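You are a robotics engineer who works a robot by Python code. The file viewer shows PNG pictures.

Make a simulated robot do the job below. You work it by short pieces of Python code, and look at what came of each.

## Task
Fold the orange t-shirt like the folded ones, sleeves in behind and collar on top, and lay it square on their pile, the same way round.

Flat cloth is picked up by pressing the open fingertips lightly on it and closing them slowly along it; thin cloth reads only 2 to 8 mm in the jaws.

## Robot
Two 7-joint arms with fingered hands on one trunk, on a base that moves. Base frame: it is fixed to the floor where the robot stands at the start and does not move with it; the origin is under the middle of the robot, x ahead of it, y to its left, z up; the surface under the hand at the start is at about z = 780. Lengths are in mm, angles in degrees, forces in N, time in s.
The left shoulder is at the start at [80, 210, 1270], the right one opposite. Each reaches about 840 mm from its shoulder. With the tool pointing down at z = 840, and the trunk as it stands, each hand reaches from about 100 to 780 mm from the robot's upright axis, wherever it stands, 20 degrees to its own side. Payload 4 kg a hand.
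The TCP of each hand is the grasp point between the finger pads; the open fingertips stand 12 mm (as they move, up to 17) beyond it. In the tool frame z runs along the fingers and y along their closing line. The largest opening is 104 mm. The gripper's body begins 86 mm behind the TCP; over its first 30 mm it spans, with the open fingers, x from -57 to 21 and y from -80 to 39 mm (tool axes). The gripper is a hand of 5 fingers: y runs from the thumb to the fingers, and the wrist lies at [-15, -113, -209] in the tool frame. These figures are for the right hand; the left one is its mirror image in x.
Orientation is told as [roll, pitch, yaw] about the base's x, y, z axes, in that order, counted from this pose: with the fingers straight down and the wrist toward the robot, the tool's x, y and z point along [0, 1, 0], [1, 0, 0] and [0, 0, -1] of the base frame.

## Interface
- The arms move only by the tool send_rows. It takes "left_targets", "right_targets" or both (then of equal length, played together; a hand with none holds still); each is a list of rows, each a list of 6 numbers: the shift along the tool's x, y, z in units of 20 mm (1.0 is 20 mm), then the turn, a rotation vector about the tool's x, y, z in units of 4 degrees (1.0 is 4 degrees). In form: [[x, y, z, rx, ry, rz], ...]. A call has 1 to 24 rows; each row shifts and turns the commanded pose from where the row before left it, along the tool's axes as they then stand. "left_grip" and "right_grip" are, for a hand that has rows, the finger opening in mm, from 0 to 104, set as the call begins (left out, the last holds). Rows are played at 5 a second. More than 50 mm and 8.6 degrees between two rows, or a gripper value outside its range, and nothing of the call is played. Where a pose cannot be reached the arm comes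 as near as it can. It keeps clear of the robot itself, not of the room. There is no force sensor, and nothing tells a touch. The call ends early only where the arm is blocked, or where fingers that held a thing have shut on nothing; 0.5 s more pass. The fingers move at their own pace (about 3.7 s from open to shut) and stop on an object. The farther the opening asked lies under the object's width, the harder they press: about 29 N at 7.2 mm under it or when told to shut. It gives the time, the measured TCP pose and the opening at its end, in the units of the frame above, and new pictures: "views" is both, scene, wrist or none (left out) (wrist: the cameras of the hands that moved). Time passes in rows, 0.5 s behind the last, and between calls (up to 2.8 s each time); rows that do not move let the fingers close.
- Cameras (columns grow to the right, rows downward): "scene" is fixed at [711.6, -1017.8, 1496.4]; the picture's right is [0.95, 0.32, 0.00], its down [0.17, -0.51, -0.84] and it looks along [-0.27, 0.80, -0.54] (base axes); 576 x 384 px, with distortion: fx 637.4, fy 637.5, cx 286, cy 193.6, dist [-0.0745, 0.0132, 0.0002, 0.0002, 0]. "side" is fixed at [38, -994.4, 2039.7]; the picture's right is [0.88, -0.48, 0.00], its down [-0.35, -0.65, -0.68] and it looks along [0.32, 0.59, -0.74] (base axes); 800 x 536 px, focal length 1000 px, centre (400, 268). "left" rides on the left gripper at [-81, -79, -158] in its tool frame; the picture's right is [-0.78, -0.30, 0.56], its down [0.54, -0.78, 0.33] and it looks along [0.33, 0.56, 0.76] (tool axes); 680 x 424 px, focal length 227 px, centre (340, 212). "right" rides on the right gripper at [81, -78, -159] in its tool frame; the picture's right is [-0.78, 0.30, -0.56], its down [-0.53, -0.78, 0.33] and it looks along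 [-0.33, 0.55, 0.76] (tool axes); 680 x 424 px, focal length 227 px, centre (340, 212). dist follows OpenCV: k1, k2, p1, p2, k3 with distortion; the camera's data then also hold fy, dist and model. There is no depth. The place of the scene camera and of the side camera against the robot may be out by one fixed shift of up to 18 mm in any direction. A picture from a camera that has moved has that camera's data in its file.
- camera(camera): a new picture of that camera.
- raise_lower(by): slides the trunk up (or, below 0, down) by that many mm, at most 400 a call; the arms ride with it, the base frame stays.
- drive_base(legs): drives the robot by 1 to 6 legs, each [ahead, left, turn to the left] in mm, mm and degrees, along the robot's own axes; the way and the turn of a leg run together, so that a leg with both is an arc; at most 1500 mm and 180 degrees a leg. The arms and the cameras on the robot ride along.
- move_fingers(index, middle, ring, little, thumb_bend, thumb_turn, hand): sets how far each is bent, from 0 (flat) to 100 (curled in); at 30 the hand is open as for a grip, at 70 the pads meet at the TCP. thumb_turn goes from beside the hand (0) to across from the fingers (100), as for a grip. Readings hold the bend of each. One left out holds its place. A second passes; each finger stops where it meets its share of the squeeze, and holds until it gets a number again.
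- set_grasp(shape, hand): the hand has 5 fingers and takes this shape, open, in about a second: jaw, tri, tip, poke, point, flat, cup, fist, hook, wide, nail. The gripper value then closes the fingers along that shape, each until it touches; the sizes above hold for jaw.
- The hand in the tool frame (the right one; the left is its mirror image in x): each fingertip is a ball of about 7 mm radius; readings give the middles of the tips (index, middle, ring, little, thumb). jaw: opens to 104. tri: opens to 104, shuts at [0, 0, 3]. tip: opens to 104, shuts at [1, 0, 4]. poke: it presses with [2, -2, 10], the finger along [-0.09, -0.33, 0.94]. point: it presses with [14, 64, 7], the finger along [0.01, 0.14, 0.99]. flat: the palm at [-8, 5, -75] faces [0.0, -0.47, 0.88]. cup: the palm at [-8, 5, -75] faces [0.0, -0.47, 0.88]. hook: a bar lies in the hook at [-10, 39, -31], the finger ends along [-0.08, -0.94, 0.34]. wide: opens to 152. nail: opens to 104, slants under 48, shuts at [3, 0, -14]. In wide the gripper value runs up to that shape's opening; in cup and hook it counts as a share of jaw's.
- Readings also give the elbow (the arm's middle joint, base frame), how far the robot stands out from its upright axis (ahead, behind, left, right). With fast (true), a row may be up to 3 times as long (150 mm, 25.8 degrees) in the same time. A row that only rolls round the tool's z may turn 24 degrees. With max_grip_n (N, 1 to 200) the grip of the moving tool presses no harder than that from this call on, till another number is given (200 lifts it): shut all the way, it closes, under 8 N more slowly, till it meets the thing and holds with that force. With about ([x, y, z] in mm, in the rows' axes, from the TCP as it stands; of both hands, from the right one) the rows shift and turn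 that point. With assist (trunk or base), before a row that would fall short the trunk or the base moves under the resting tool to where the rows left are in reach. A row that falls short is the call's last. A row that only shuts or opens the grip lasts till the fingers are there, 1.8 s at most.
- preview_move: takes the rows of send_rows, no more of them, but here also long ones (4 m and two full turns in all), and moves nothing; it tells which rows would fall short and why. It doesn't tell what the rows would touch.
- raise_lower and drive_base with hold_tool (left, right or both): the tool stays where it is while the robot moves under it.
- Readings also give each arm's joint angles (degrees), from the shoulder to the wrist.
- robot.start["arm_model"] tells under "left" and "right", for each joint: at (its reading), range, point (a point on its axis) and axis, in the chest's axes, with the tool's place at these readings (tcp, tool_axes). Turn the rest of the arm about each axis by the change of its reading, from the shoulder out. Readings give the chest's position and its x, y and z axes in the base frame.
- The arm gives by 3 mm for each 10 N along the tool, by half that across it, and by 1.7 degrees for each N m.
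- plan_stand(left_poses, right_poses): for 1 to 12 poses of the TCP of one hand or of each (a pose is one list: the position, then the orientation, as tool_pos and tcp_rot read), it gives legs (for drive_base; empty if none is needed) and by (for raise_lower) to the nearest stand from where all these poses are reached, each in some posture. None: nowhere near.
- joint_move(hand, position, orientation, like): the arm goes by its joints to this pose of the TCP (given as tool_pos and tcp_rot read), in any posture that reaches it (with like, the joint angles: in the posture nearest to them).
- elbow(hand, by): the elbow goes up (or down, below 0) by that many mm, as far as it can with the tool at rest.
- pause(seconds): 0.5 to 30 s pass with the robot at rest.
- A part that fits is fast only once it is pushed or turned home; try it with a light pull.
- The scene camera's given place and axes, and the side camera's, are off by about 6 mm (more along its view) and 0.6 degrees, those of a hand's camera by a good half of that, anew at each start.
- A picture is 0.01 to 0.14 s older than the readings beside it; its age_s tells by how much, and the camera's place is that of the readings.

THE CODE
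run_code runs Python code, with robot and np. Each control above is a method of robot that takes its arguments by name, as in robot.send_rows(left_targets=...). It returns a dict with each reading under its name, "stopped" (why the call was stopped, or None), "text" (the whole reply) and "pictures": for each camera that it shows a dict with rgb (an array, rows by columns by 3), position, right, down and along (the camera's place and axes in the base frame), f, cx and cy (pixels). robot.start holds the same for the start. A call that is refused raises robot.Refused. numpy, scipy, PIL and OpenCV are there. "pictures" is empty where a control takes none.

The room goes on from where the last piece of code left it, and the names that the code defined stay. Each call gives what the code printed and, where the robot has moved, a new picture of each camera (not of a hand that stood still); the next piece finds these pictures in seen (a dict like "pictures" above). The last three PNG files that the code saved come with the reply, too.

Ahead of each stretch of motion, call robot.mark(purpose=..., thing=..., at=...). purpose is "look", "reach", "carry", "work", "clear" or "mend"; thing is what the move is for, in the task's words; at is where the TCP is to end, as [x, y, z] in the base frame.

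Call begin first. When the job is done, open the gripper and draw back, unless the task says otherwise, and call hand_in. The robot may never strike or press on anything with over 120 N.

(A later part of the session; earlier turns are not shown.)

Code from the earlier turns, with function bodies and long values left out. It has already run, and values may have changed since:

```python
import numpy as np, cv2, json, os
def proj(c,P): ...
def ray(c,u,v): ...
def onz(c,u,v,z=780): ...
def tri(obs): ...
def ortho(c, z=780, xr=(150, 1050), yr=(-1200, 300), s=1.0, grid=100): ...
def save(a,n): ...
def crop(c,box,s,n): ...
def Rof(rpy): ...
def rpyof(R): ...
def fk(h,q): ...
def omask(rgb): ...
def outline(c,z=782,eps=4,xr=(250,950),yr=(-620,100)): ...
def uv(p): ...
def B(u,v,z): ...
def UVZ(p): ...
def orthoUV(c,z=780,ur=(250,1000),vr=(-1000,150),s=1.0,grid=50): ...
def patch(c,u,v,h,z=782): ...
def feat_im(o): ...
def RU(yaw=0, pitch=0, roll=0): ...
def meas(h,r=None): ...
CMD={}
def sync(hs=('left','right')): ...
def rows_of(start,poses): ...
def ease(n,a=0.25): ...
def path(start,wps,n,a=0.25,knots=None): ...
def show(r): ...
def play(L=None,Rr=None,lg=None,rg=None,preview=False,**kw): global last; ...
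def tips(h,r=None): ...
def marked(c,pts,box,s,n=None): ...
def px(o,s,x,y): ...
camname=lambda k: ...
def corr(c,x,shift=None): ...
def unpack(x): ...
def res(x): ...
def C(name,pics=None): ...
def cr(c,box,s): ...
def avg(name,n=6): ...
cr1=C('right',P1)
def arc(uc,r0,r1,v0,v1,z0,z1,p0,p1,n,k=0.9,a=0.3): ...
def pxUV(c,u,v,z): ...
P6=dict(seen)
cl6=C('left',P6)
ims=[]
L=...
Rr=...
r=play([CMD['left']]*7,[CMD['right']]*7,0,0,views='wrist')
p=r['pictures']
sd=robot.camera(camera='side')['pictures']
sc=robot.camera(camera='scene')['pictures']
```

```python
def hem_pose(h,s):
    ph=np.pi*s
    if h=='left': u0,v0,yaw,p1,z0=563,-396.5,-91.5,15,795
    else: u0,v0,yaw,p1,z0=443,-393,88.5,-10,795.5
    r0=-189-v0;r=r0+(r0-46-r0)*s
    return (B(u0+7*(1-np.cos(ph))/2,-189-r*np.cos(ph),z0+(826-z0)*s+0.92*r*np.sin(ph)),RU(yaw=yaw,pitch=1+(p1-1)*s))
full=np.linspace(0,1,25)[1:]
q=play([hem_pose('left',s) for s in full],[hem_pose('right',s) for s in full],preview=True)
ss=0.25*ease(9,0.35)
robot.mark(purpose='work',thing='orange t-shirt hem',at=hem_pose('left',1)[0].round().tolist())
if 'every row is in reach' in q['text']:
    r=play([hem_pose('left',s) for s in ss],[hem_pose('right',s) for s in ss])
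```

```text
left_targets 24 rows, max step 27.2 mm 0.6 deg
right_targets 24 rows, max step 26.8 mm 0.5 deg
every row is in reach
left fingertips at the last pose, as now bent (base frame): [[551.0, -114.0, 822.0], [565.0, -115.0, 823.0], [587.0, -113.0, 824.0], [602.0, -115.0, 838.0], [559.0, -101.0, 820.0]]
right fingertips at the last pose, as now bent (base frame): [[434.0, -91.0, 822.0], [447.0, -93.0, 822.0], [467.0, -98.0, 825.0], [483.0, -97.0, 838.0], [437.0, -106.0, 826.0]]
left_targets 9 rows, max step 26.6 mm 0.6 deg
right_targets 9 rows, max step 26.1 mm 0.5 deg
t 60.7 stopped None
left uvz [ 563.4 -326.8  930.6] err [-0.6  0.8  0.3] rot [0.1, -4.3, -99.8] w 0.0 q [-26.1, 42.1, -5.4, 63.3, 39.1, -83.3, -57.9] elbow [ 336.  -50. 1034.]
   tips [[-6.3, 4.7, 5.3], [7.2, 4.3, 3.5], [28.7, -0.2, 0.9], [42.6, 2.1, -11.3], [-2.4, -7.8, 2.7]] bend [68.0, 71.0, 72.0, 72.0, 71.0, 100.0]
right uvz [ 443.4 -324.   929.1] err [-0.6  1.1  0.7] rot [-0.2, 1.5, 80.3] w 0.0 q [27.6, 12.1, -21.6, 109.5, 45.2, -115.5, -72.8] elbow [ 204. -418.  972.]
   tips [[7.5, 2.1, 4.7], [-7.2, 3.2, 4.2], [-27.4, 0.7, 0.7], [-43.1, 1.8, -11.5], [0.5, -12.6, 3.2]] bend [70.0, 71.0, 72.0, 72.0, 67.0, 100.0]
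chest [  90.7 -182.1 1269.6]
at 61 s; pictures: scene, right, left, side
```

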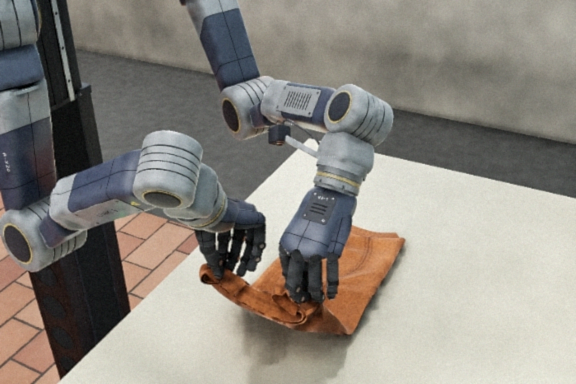

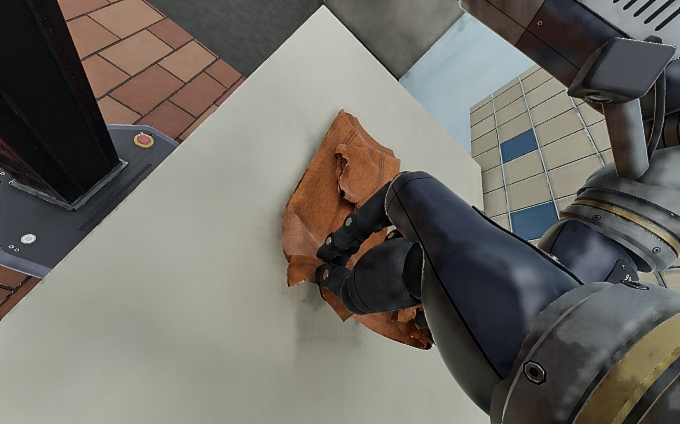

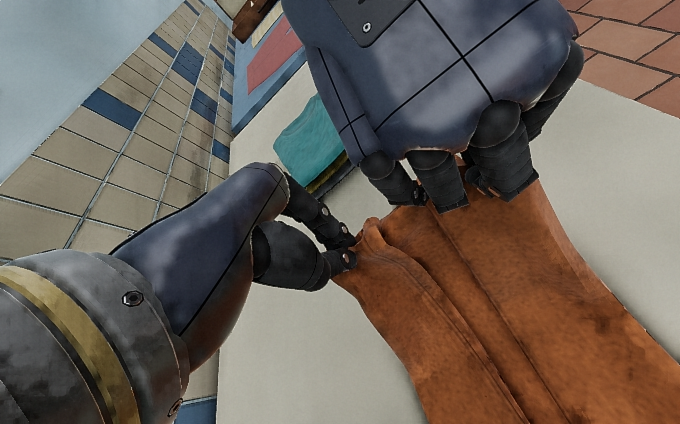

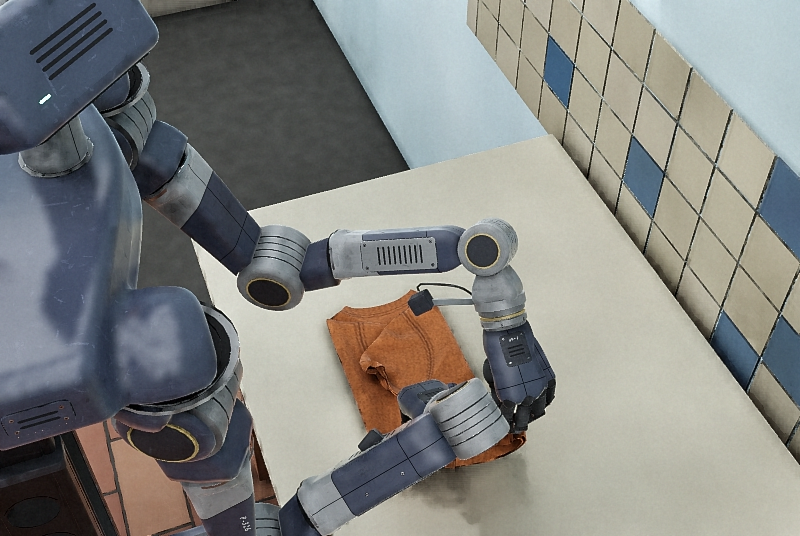

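```python
P7=dict(seen)
sc=avg('scene',3)
save(cr(sc,(185,215,415,365),5),'a.png')
save(np.hstack([cr(P7['right'],(270,210,450,370),4),cr(P7['left'],(300,180,480,340),4)]),'b.png')
```

```text
at 61 s; pictures: a.png, b.png
```

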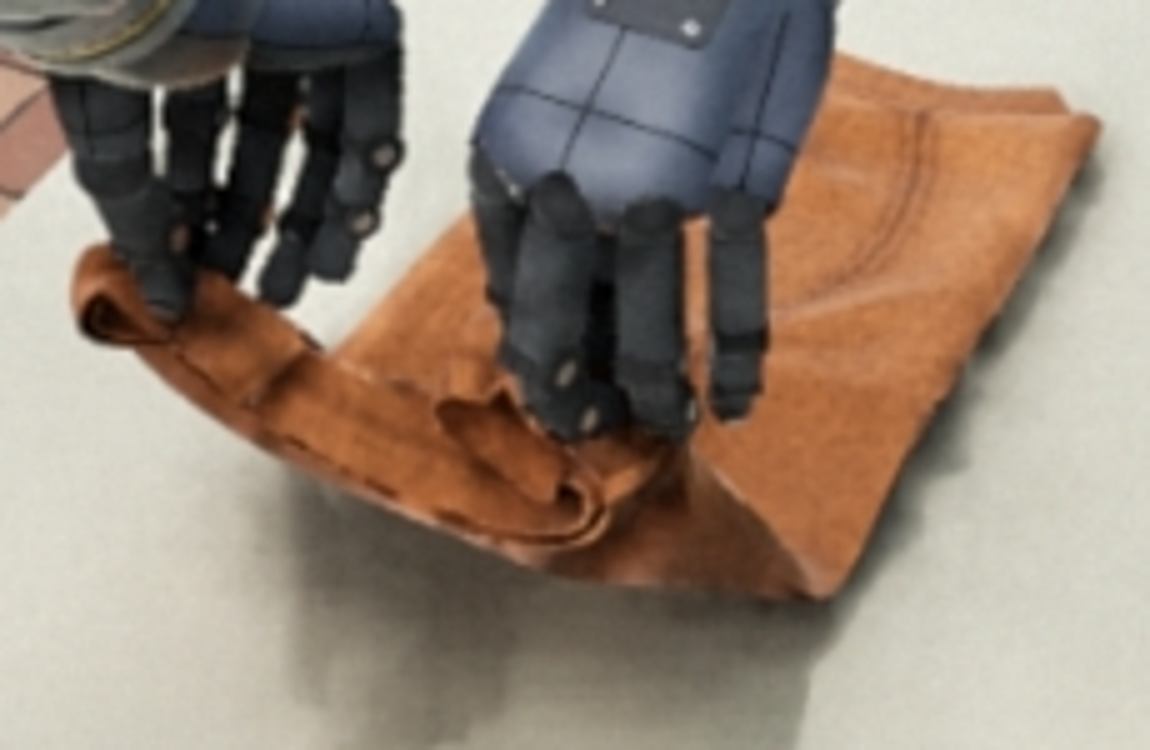

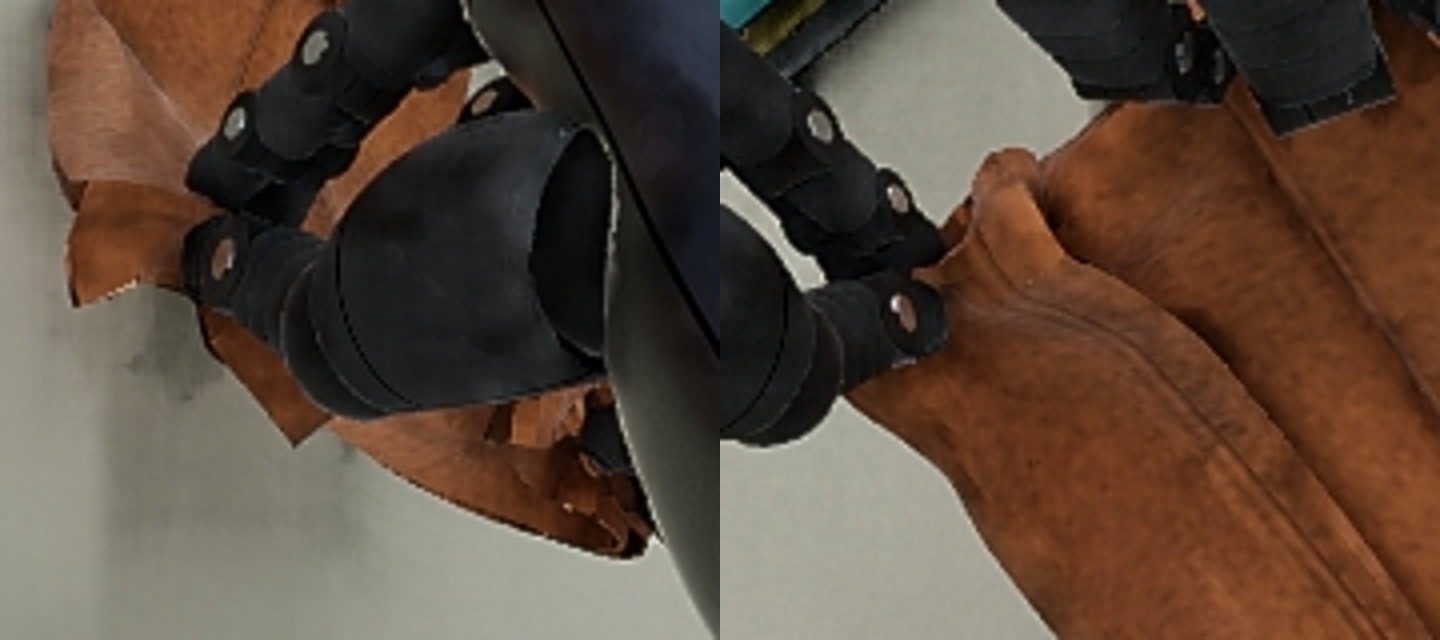

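```python
ss=0.25+0.75*ease(20,0.3)
L=[hem_pose('left',s) for s in ss];Rr=[hem_pose('right',s) for s in ss]
q=play(L,Rr,preview=True)
if 'every row is in reach' in q['text']:
    r=play(L,Rr)
sd=robot.camera(camera='side')['pictures'];sc=robot.camera(camera='scene')['pictures']
save(np.vstack([orthoUV(C('side',sd),z=795,ur=(380,660),vr=(-300,130),s=2),orthoUV(C('scene',sc),z=795,ur=(380,660),vr=(-300,130),s=2)]),'b.png')
```

```text
left_targets 20 rows, max step 31.8 mm 0.8 deg
right_targets 20 rows, max step 31.2 mm 0.6 deg
every row is in reach
left fingertips at the last pose, as now bent (base frame): [[552.0, -114.0, 823.0], [566.0, -115.0, 823.0], [587.0, -113.0, 825.0], [602.0, -115.0, 838.0], [559.0, -102.0, 821.0]]
right fingertips at the last pose, as now bent (base frame): [[434.0, -91.0, 822.0], [448.0, -93.0, 822.0], [467.0, -99.0, 826.0], [483.0, -97.0, 838.0], [437.0, -106.0, 826.0]]
left_targets 20 rows, max step 31.8 mm 0.8 deg
right_targets 20 rows, max step 31.2 mm 0.6 deg
t 65.8 stopped None
left uvz [569.9 -26.8 826.1] err [-0.1  0.7  0.1] rot [0.1, -15.0, -99.9] w 0.0 q [10.6, 30.1, 6.2, 56.2, 46.9, -101.1, -104.3] elbow [ 298.   52. 1001.]
   tips [[-6.3, 4.7, 5.3], [7.2, 4.3, 3.5], [28.7, -0.2, 0.9], [42.6, 2.1, -11.3], [-2.4, -7.8, 2.7]] bend [68.0, 71.0, 72.0, 72.0, 71.0, 100.0]
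right uvz [449.3 -28.8 826.7] err [-0.7  2.2  0.7] rot [-0.1, 9.9, 80.3] w 0.0 q [-19.4, 30.0, -38.8, 72.1, 32.8, -73.0, -33.6] elbow [ 302. -356. 1003.]
   tips [[7.5, 2.1, 4.7], [-7.2, 3.2, 4.2], [-27.4, 0.7, 0.7], [-43.1, 1.8, -11.5], [0.5, -12.6, 3.2]] bend [70.0, 71.0, 72.0, 72.0, 67.0, 100.0]
chest [  90.8 -180.1 1270.4]
at 66 s; pictures: scene, right, left, side, b.png
```

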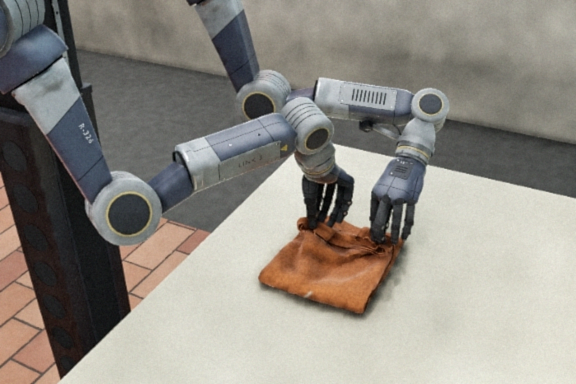

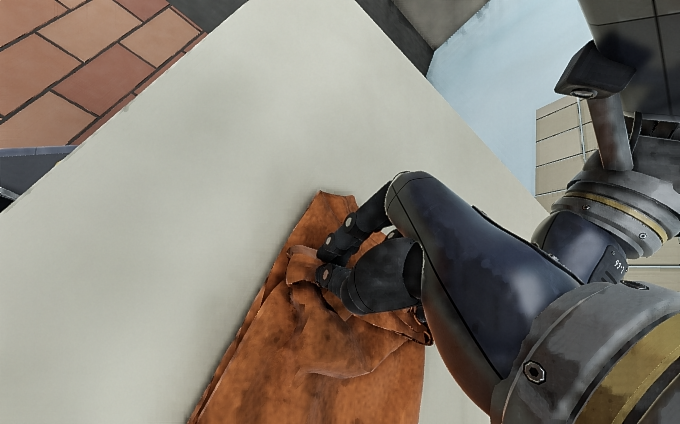

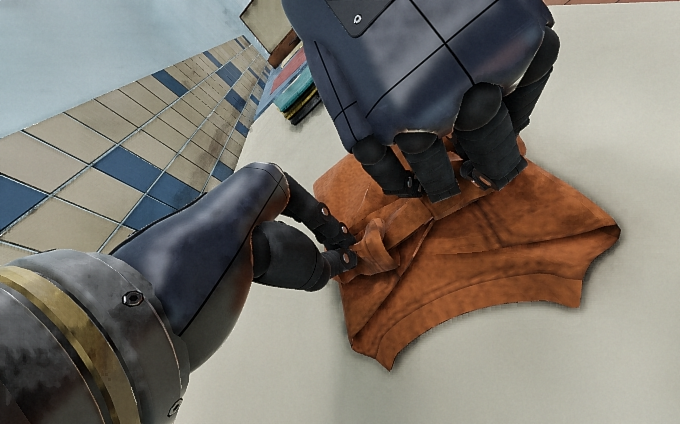

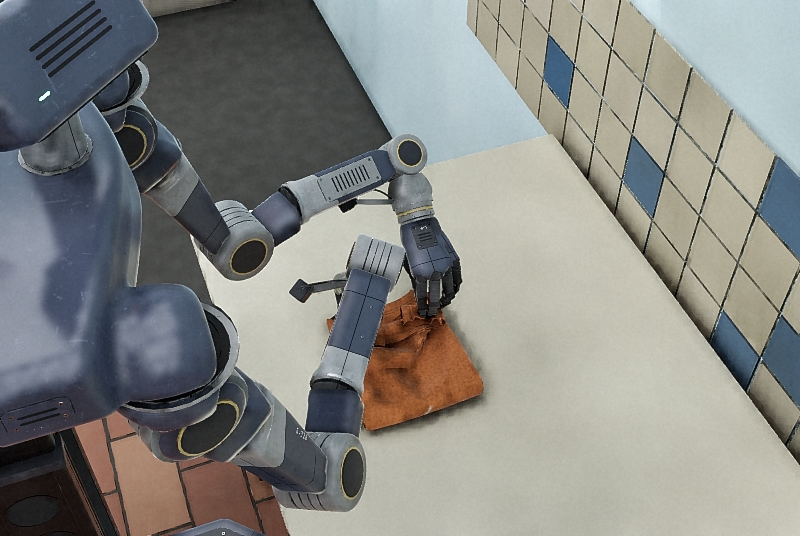

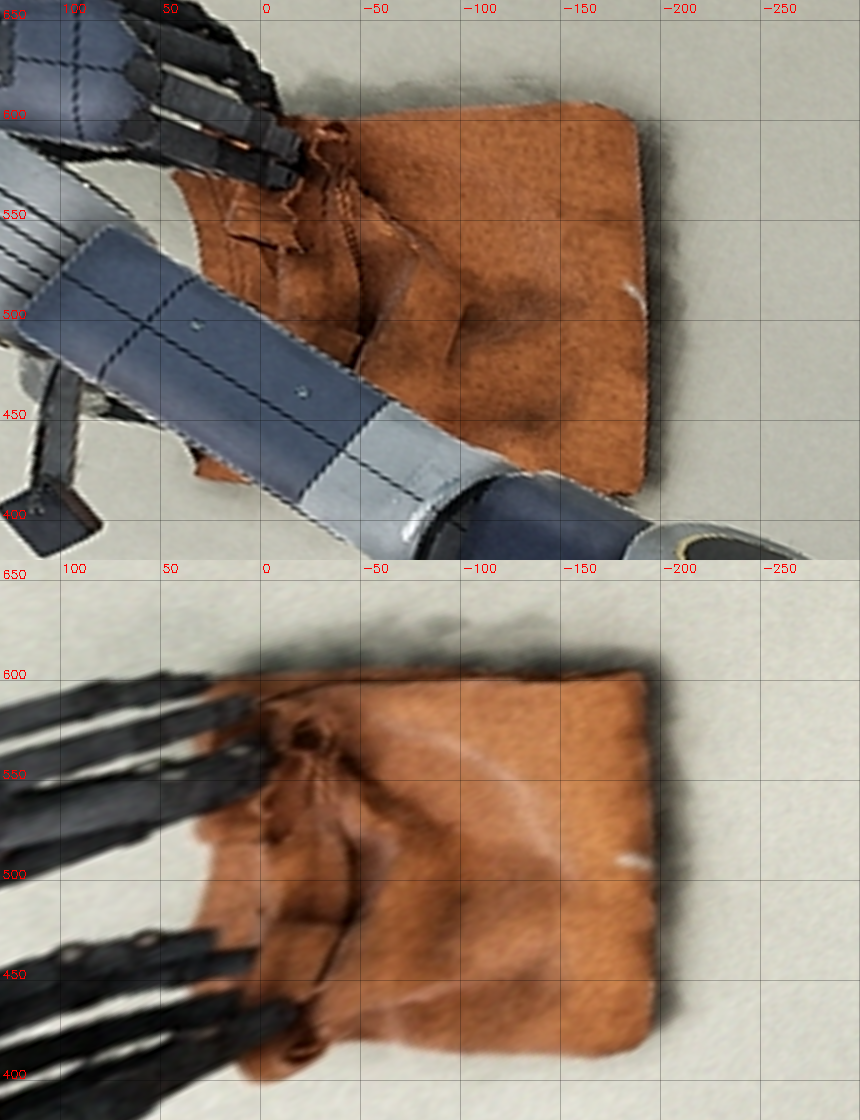

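```python
P8=dict(seen)
P8['scene']=avg('scene',4);P8['side']=avg('side',4)
def sweep(cams,ur,vr,zs,win=17,s=1.0):
    out=[]
    for z in zs:
        g=[]
        for c in cams:
            o=orthoUV(c,z=z,ur=ur,vr=vr,s=s,grid=0);m=omask(o).astype(np.float32)
            x=np.log(o.astype(np.float32).mean(2)+5);x=cv2.GaussianBlur(x,(0,0),1.2)-cv2.GaussianBlur(x,(0,0),6);g.append((x,m))
        sc_=0;wt=0
        bl=lambda a:cv2.GaussianBlur(a,(0,0),win/2.5)
        for i in range(len(g)):
            for j in range(i):
                m=cv2.erode(g[i][1]*g[j][1],np.ones((3,3)));a,b=g[i][0]*m,g[j][0]*m
                w=bl(m);sc_=sc_+w*bl(a*b)/np.sqrt(bl(a*a)*bl(b*b)+1e-9);wt=wt+w
        out.append(sc_/(wt+0.3))
    out=np.array(out);return np.array(zs)[out.argmax(0)],out.max(0)
def table(H,Q,ur,vr,st=20,th=0.35):
    print('    v:',' '.join('%4d'%v for v in range(vr[1]-10,vr[0],-st)))
    for u in range(ur[1]-10,ur[0],-st):
        print('u%4d:'%u,' '.join(('%4d'%H[ur[1]-u,vr[1]-v] if Q[ur[1]-u,vr[1]-v]>th else '   .') for v in range(vr[1]-10,vr[0],-st)))
cams=[C(k,P8) for k in('side','scene','right')]
H,Q=sweep(cams,(400,620),(-210,60),np.arange(782,840,2));table(H,Q,(400,620),(-210,60))
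save(np.hstack([cr(P8['scene'],(250,195,420,325),5)]),'a.png')
save(np.hstack([cr(P8['right'],(250,180,450,400),3.5),cr(P8['left'],(300,130,500,350),3.5)]),'b.png')
```

```text
v:   50   30   10  -10  -30  -50  -70  -90 -110 -130 -150 -170 -190
u 610:    .    .    .    .    .    .  802    .    .    .    .    .    .
u 590:    .    .    .    .    .  812  802    .    .    .    .    .    .
u 570:    .    .    .    .    .  812  810    .    .    .    .  812  806
u 550:    .    .    .    .  824  782  814    .    .    .  806    .    .
u 530:    .    .  792    .  784  810  834  836    .  796  804  786  790
u 510:    .    .    .    .  816  810  796    .    .    .  804    .    .
u 490:    .    .    .    .    .  790  818  818    .    .  810  812  802
u 470:    .  782    .    .    .  790  818    .  816  814  818    .  804
u 450:    .    .  788    .  790  792  820  826    .  796  834    .  796
u 430:    .    .    .    .  786  828    .    .    .    .    .    .    .
u 410:    .    .    .    .    .    .    .    .    .    .    .    .    .
at 66 s; pictures: a.png, b.png
```

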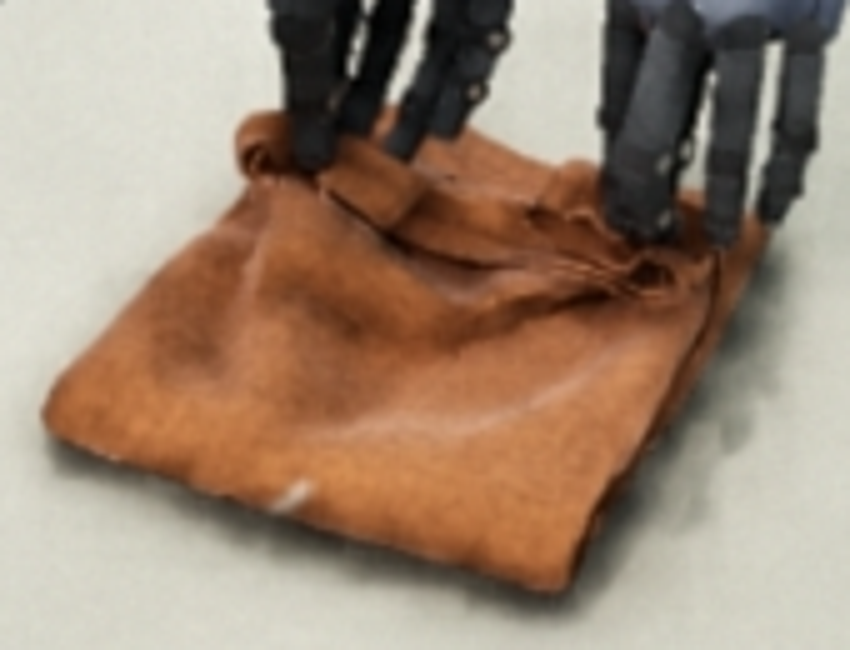

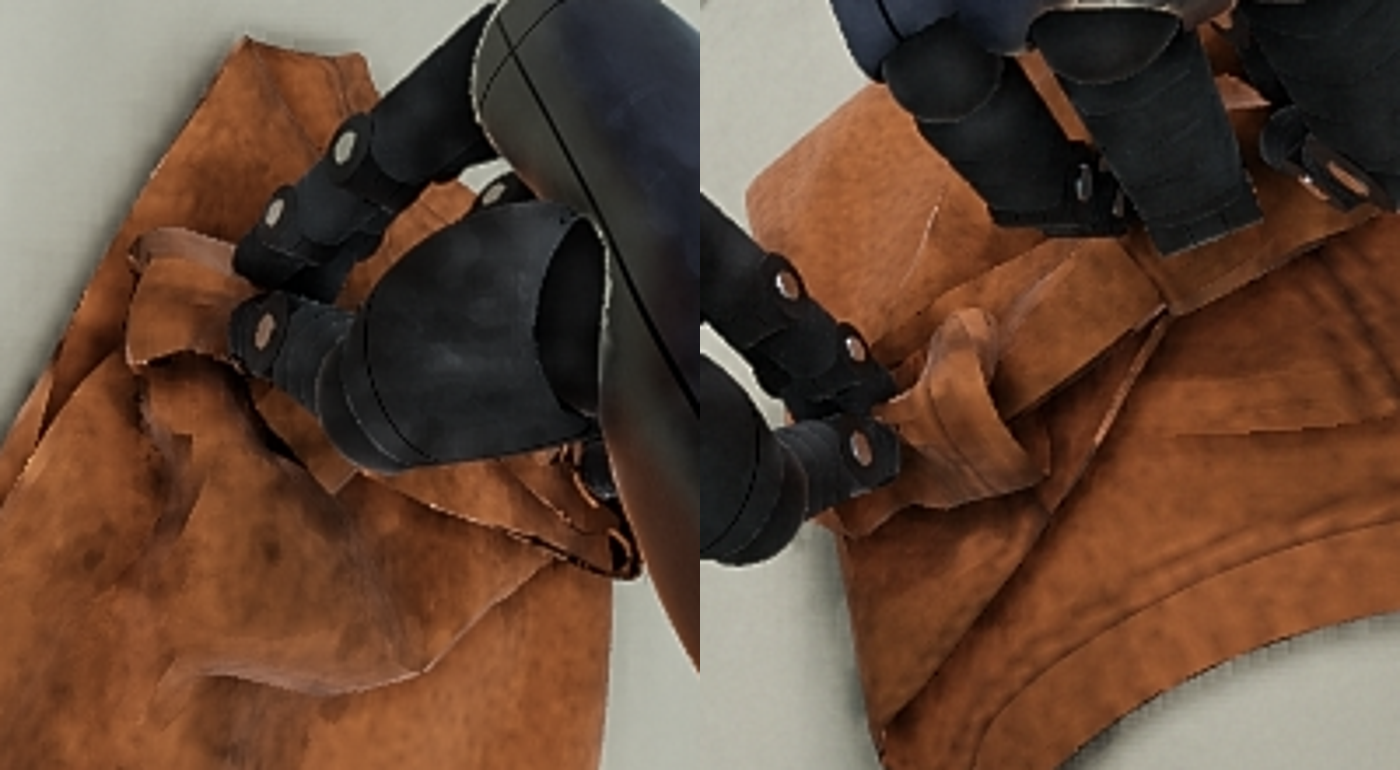

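```python
robot.mark(purpose='clear',thing='orange t-shirt hem',at=B(568,-28,826).round().tolist())
L=path(CMD['left'],[(B(568,-29,826),RU(yaw=-91.5,pitch=2))],9,a=0.3)
Rr=path(CMD['right'],[(B(451,-29,827),RU(yaw=88.5,pitch=-1))],9,a=0.3)
r=play(L,Rr,52,52,views='wrist')
p=r['pictures']
sc=avg('scene',3)
save(cr(sc,(250,195,420,325),5),'a.png')
save(np.hstack([cr(p['right'],(250,180,450,400),3.5),cr(p['left'],(300,130,500,350),3.5)]),'b.png')
sd=robot.camera(camera='side')['pictures']
save(np.vstack([orthoUV(C('side',sd),z=812,ur=(380,660),vr=(-300,130),s=2),orthoUV(C('scene',{'scene':sc}),z=812,ur=(380,660),vr=(-300,130),s=2)]),'c.png')
```

```text
left_targets 9 rows, max step 0.4 mm 2.1 deg
right_targets 9 rows, max step 0.4 mm 1.4 deg
t 67.8 stopped None
left uvz [567.4 -28.  825.8] err [-0.6  1.  -0.2] rot [0.0, -2.2, -99.8] w 51.8 q [7.3, 27.9, 1.7, 65.2, 38.2, -99.0, -96.4] elbow [288.  45. 996.]
   tips [[-6.2, 33.1, 3.5], [11.4, 33.5, 4.4], [28.1, 33.2, 0.2], [43.5, 35.4, -12.4], [-0.3, -33.8, 2.3]] bend [50.0, 50.0, 50.0, 50.0, 50.0, 100.0]
right uvz [450.9 -26.9 827.9] err [-0.1  2.1  0.9] rot [0.0, 1.3, 80.4] w 52.0 q [-15.5, 25.0, -36.9, 75.3, 37.2, -67.4, -40.7] elbow [ 280. -372.  992.]
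   tips [[5.5, 33.2, 4.6], [-11.3, 32.9, 3.6], [-26.5, 33.7, 0.2], [-43.5, 35.0, -11.9], [-0.3, -34.3, 2.5]] bend [50.0, 50.0, 50.0, 50.0, 50.0, 100.0]
chest [  90.7 -180.4 1270.4]
at 68 s; pictures: scene, right, left, side, a.png, b.png, c.png
```

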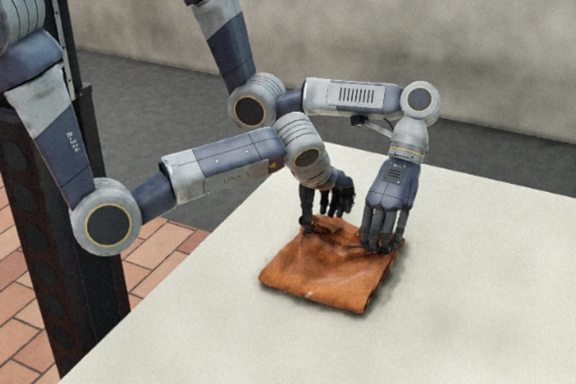

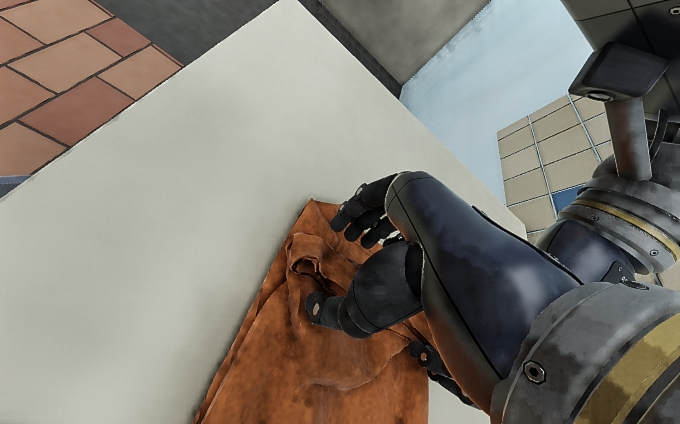

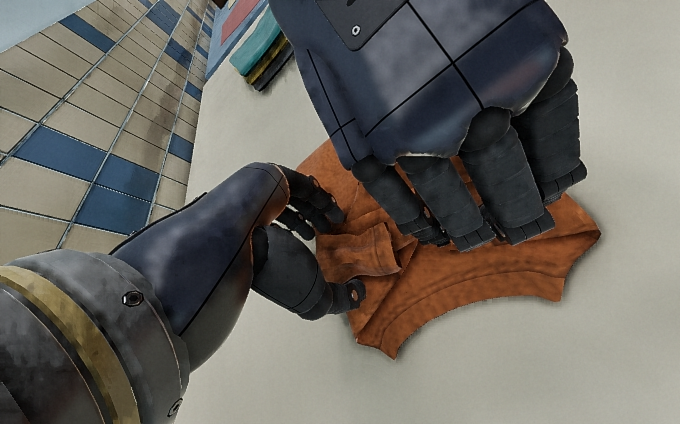

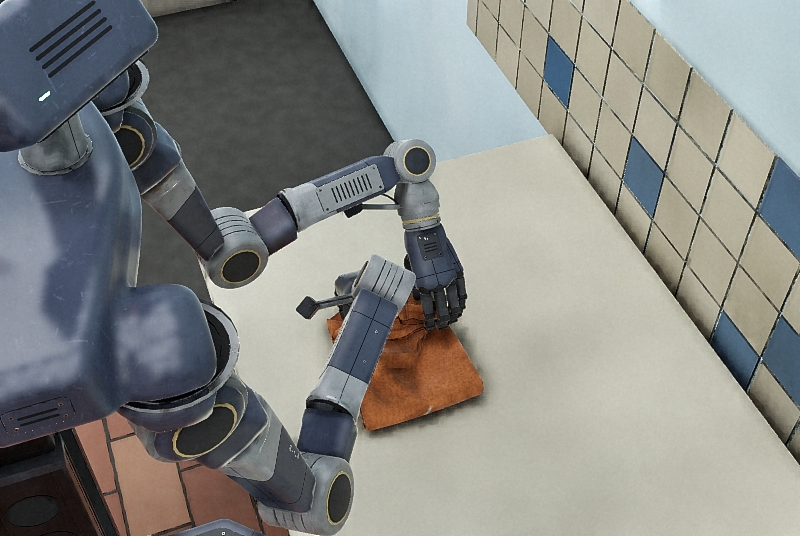

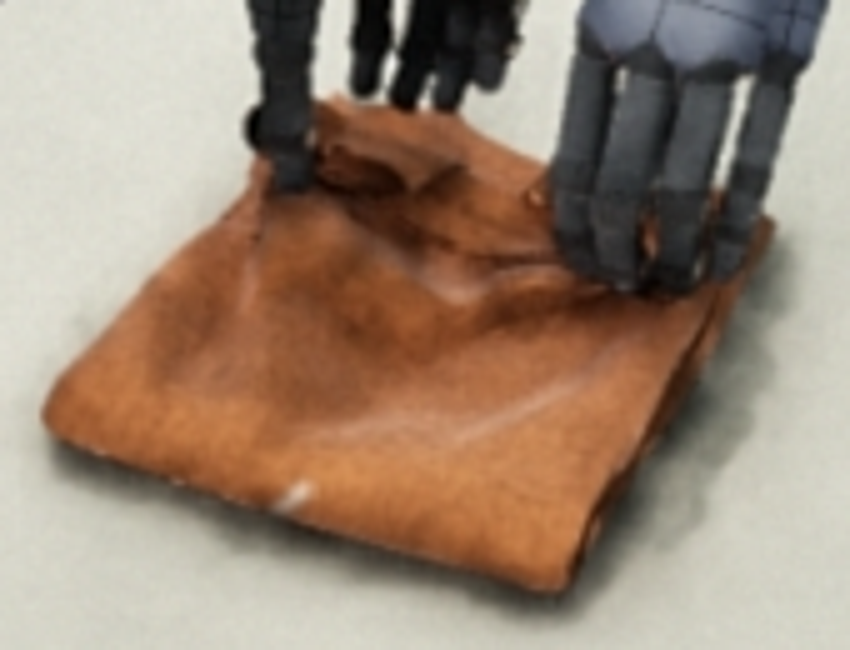

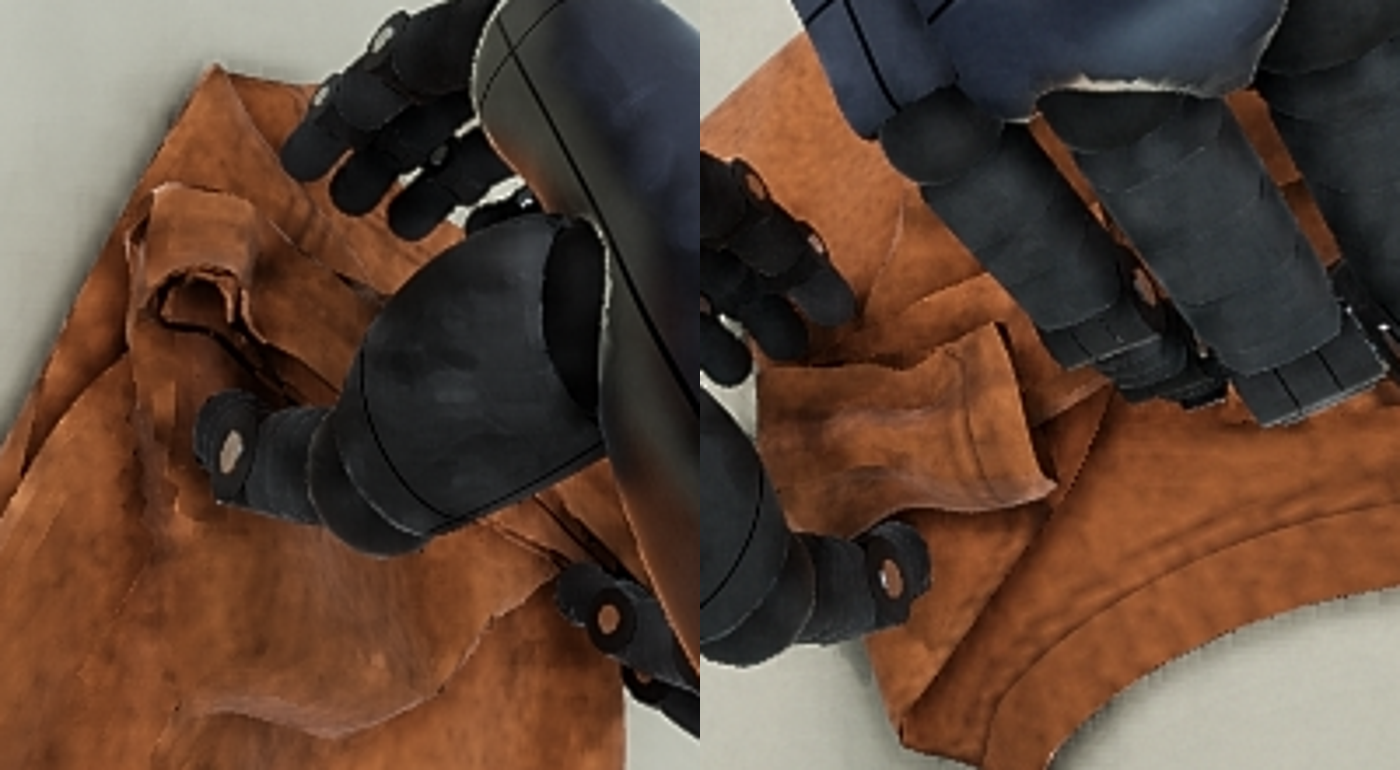

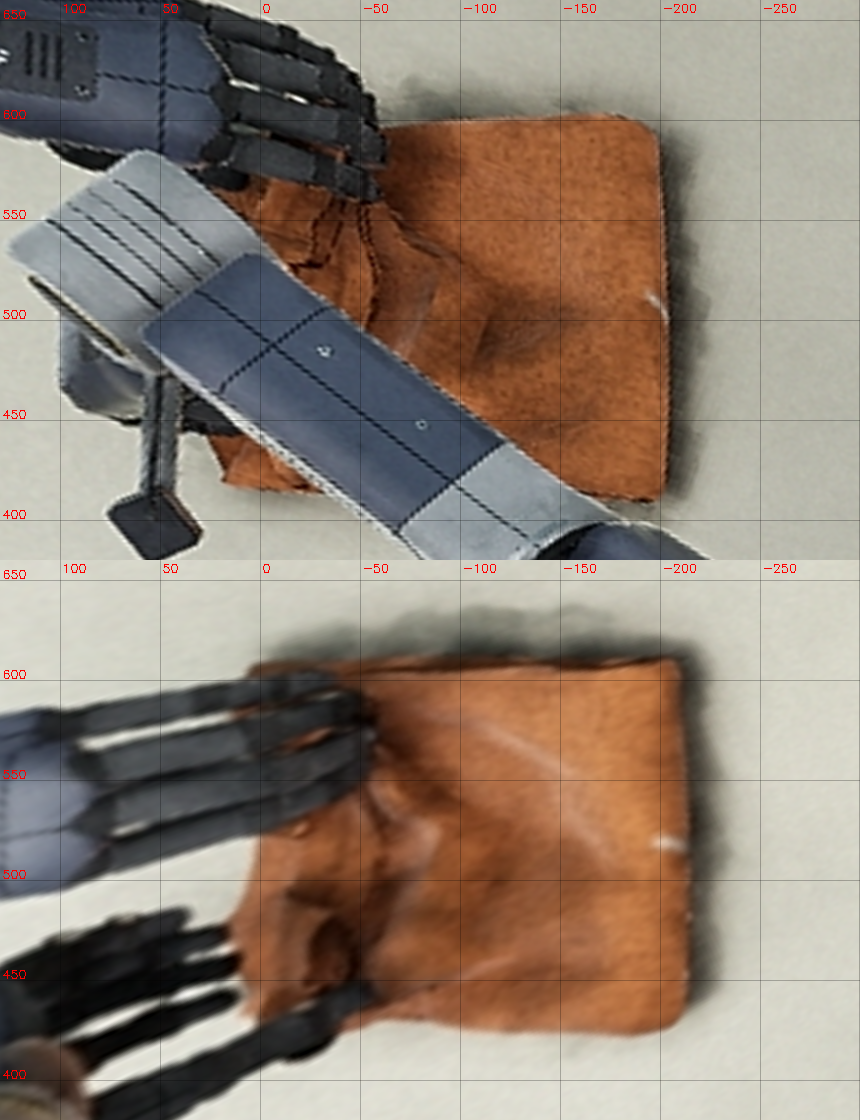

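```python
robot.mark(purpose='work',thing='orange t-shirt hem',at=B(562,75,880).round().tolist())
kn=[0,.12,.28,.52,.68,.8,1]
L=path(CMD['left'],[(B(u,v,z),RU(yaw=-91.5,pitch=0)) for u,v,z in [(564,-14,820),(561,10,818),(560,48,816),(560,72,820),(561,80,840),(562,72,885)]],16,a=0.25,knots=kn)
Rr=path(CMD['right'],[(B(u,v,z),RU(yaw=88.5,pitch=1)) for u,v,z in [(450,-14,822),(449,10,818),(448,48,816),(448,72,820),(448,80,840),(448,72,885)]],16,a=0.25,knots=kn)
q=play(L,Rr,preview=True)
if 'every row is in reach' in q['text']:
    r=play(L,Rr)
sc=avg('scene',3)
save(cr(sc,(250,195,420,325),5),'a.png')
```

```text
left_targets 16 rows, max step 16.8 mm 0.9 deg
right_targets 16 rows, max step 16.8 mm 0.9 deg
every row is in reach
left fingertips at the last pose, as now bent (base frame): [[555.0, -40.0, 881.0], [571.0, -43.0, 881.0], [588.0, -46.0, 885.0], [603.0, -51.0, 897.0], [572.0, 25.0, 882.0]]
right fingertips at the last pose, as now bent (base frame): [[453.0, 42.0, 882.0], [470.0, 39.0, 882.0], [486.0, 37.0, 886.0], [502.0, 35.0, 898.0], [448.0, -25.0, 882.0]]
left_targets 16 rows, max step 16.8 mm 0.9 deg
right_targets 16 rows, max step 16.8 mm 0.9 deg
t 71.7 stopped None
left uvz [561.5  73.1 885.3] err [-0.5  1.1  0.3] rot [0.2, -0.2, -99.8] w 51.8 q [18.7, 33.8, 3.2, 69.2, 35.6, -114.1, -101.3] elbow [ 309.   76. 1009.]
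   tips [[-6.2, 33.1, 3.5], [11.4, 33.5, 4.4], [28.1, 33.2, 0.2], [43.5, 35.4, -12.4], [-0.3, -33.8, 2.3]] bend [50.0, 50.0, 50.0, 50.0, 50.0, 100.0]
right uvz [447.5  74.1 885.2] err [-0.5  2.1  0.2] rot [-0.1, -0.8, 80.3] w 52.0 q [-29.2, 40.6, -38.1, 65.2, 40.3, -64.1, -27.4] elbow [ 334. -311. 1032.]
   tips [[5.5, 33.2, 4.6], [-11.3, 32.9, 3.6], [-26.5, 33.7, 0.2], [-43.5, 35.0, -11.9], [-0.3, -34.3, 2.5]] bend [50.0, 50.0, 50.0, 50.0, 50.0, 100.0]
chest [  91.  -179.6 1269.7]
at 72 s; pictures: scene, right, left, side, a.png
```

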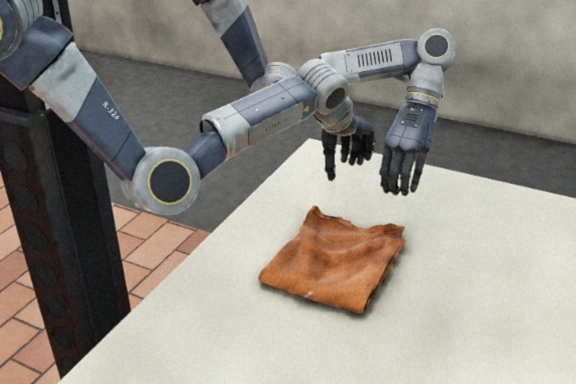

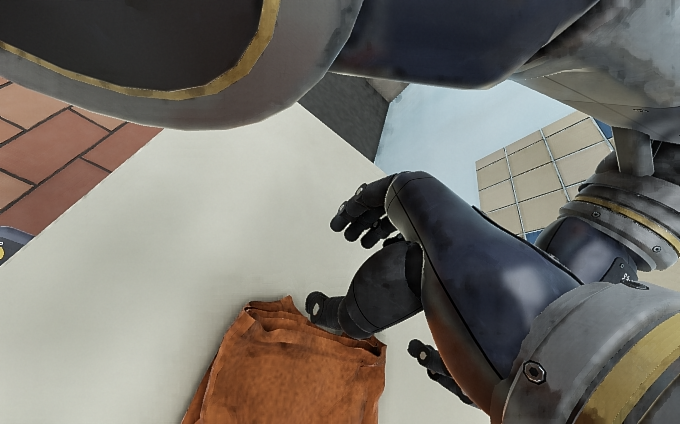

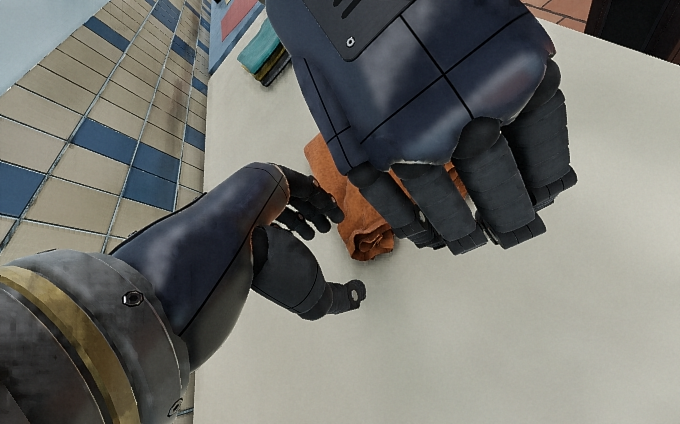

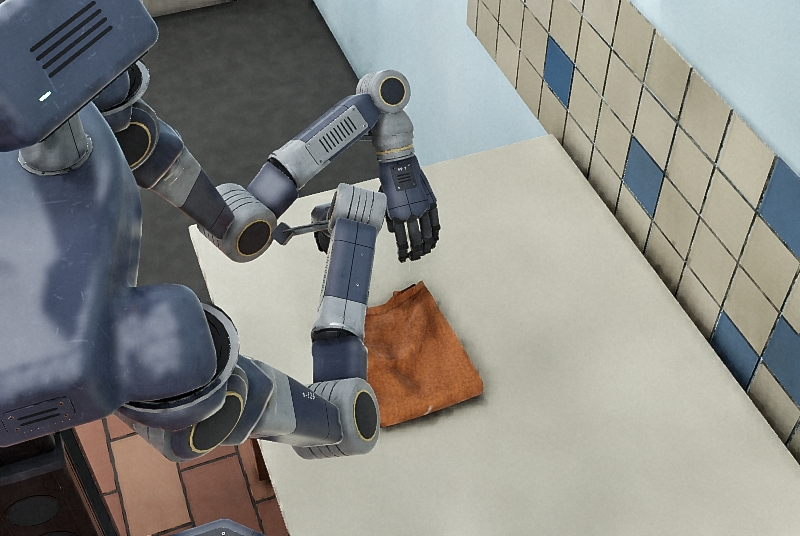

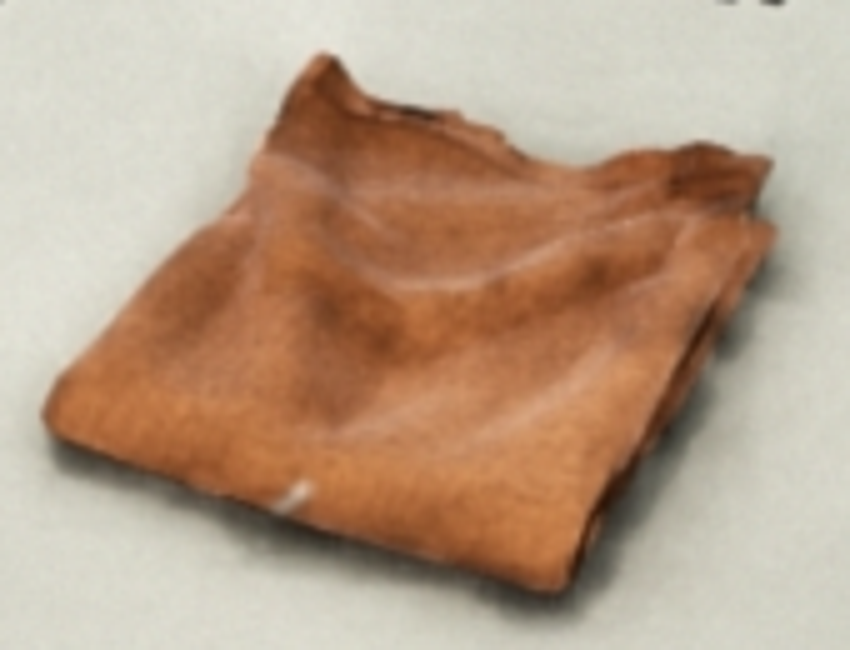

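```python
P9=dict(seen)
robot.mark(purpose='reach',thing='folded edge of the orange t-shirt',at=B(566,-175,797).round().tolist())
L=path(CMD['left'],[(B(564,-90,880),RU(yaw=-91,pitch=-4)),(B(566,-165,855),RU(yaw=-91,pitch=-8)),(B(566,-175,832),RU(yaw=-91,pitch=-9))],11,a=0.35)
Rr=path(CMD['right'],[(B(447,-90,880),RU(yaw=89,pitch=6)),(B(446,-166,855),RU(yaw=89,pitch=10)),(B(446,-177,832),RU(yaw=89,pitch=11))],11,a=0.35)
q=play(L,Rr,preview=True)
if 'every row is in reach' in q['text']:
    r=play(L,Rr,30,30,views='wrist')
p=r['pictures']
sd=robot.camera(camera='side')['pictures']
save(np.vstack([np.hstack([orthoUV(C('right',p),z=793,ur=(380,640),vr=(-260,-60),s=2.5),orthoUV(C('left',p),z=793,ur=(380,640),vr=(-260,-60),s=2.5)]),
 np.hstack([orthoUV(C('side',P9),z=793,ur=(380,640),vr=(-260,-60),s=2.5),orthoUV(C('scene',P9),z=793,ur=(380,640),vr=(-260,-60),s=2.5)])]),'a.png')
save(orthoUV(cl6,z=782,ur=(100,1100),vr=(-1800,-300),s=0.8,grid=100),'b.png')
```

```text
left_targets 11 rows, max step 38.0 mm 1.7 deg
right_targets 11 rows, max step 38.2 mm 1.7 deg
every row is in reach
left fingertips at the last pose, as now bent (base frame): [[524.0, -285.0, 823.0], [540.0, -287.0, 823.0], [557.0, -291.0, 827.0], [571.0, -297.0, 839.0], [540.0, -220.0, 835.0]]
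right fingertips at the last pose, as now bent (base frame): [[415.0, -204.0, 835.0], [432.0, -207.0, 835.0], [448.0, -209.0, 839.0], [463.0, -213.0, 851.0], [410.0, -270.0, 823.0]]
left_targets 11 rows, max step 38.0 mm 1.7 deg
right_targets 11 rows, max step 38.2 mm 1.7 deg
t 75.0 stopped None
left uvz [ 566.1 -174.   832.4] err [0.1 1.  0.4] rot [0.0, 8.7, -99.3] w 29.0 q [-13.5, 30.7, -5.4, 66.2, 29.6, -87.8, -71.7] elbow [ 300.    0. 1002.]
   tips [[-5.1, 21.6, 4.3], [10.1, 22.2, 3.7], [28.6, 22.5, -0.3], [43.8, 24.9, -12.3], [0.2, -23.6, 2.9]] bend [58.0, 58.0, 58.0, 58.0, 59.0, 100.0]
right uvz [ 445.5 -175.7  832.6] err [-0.5  1.3  0.6] rot [0.0, -10.8, 80.8] w 29.9 q [12.5, 3.8, -26.3, 91.9, 47.9, -82.5, -75.9] elbow [ 168. -400.  970.]
   tips [[5.6, 21.7, 4.1], [-10.8, 22.0, 4.5], [-27.1, 22.6, 0.1], [-42.2, 23.6, -12.3], [-0.3, -22.1, 3.1]] bend [58.0, 59.0, 58.0, 59.0, 59.0, 100.0]
chest [  90.5 -181.3 1270.3]
at 75 s; pictures: scene, right, left, side, a.png, b.png
```

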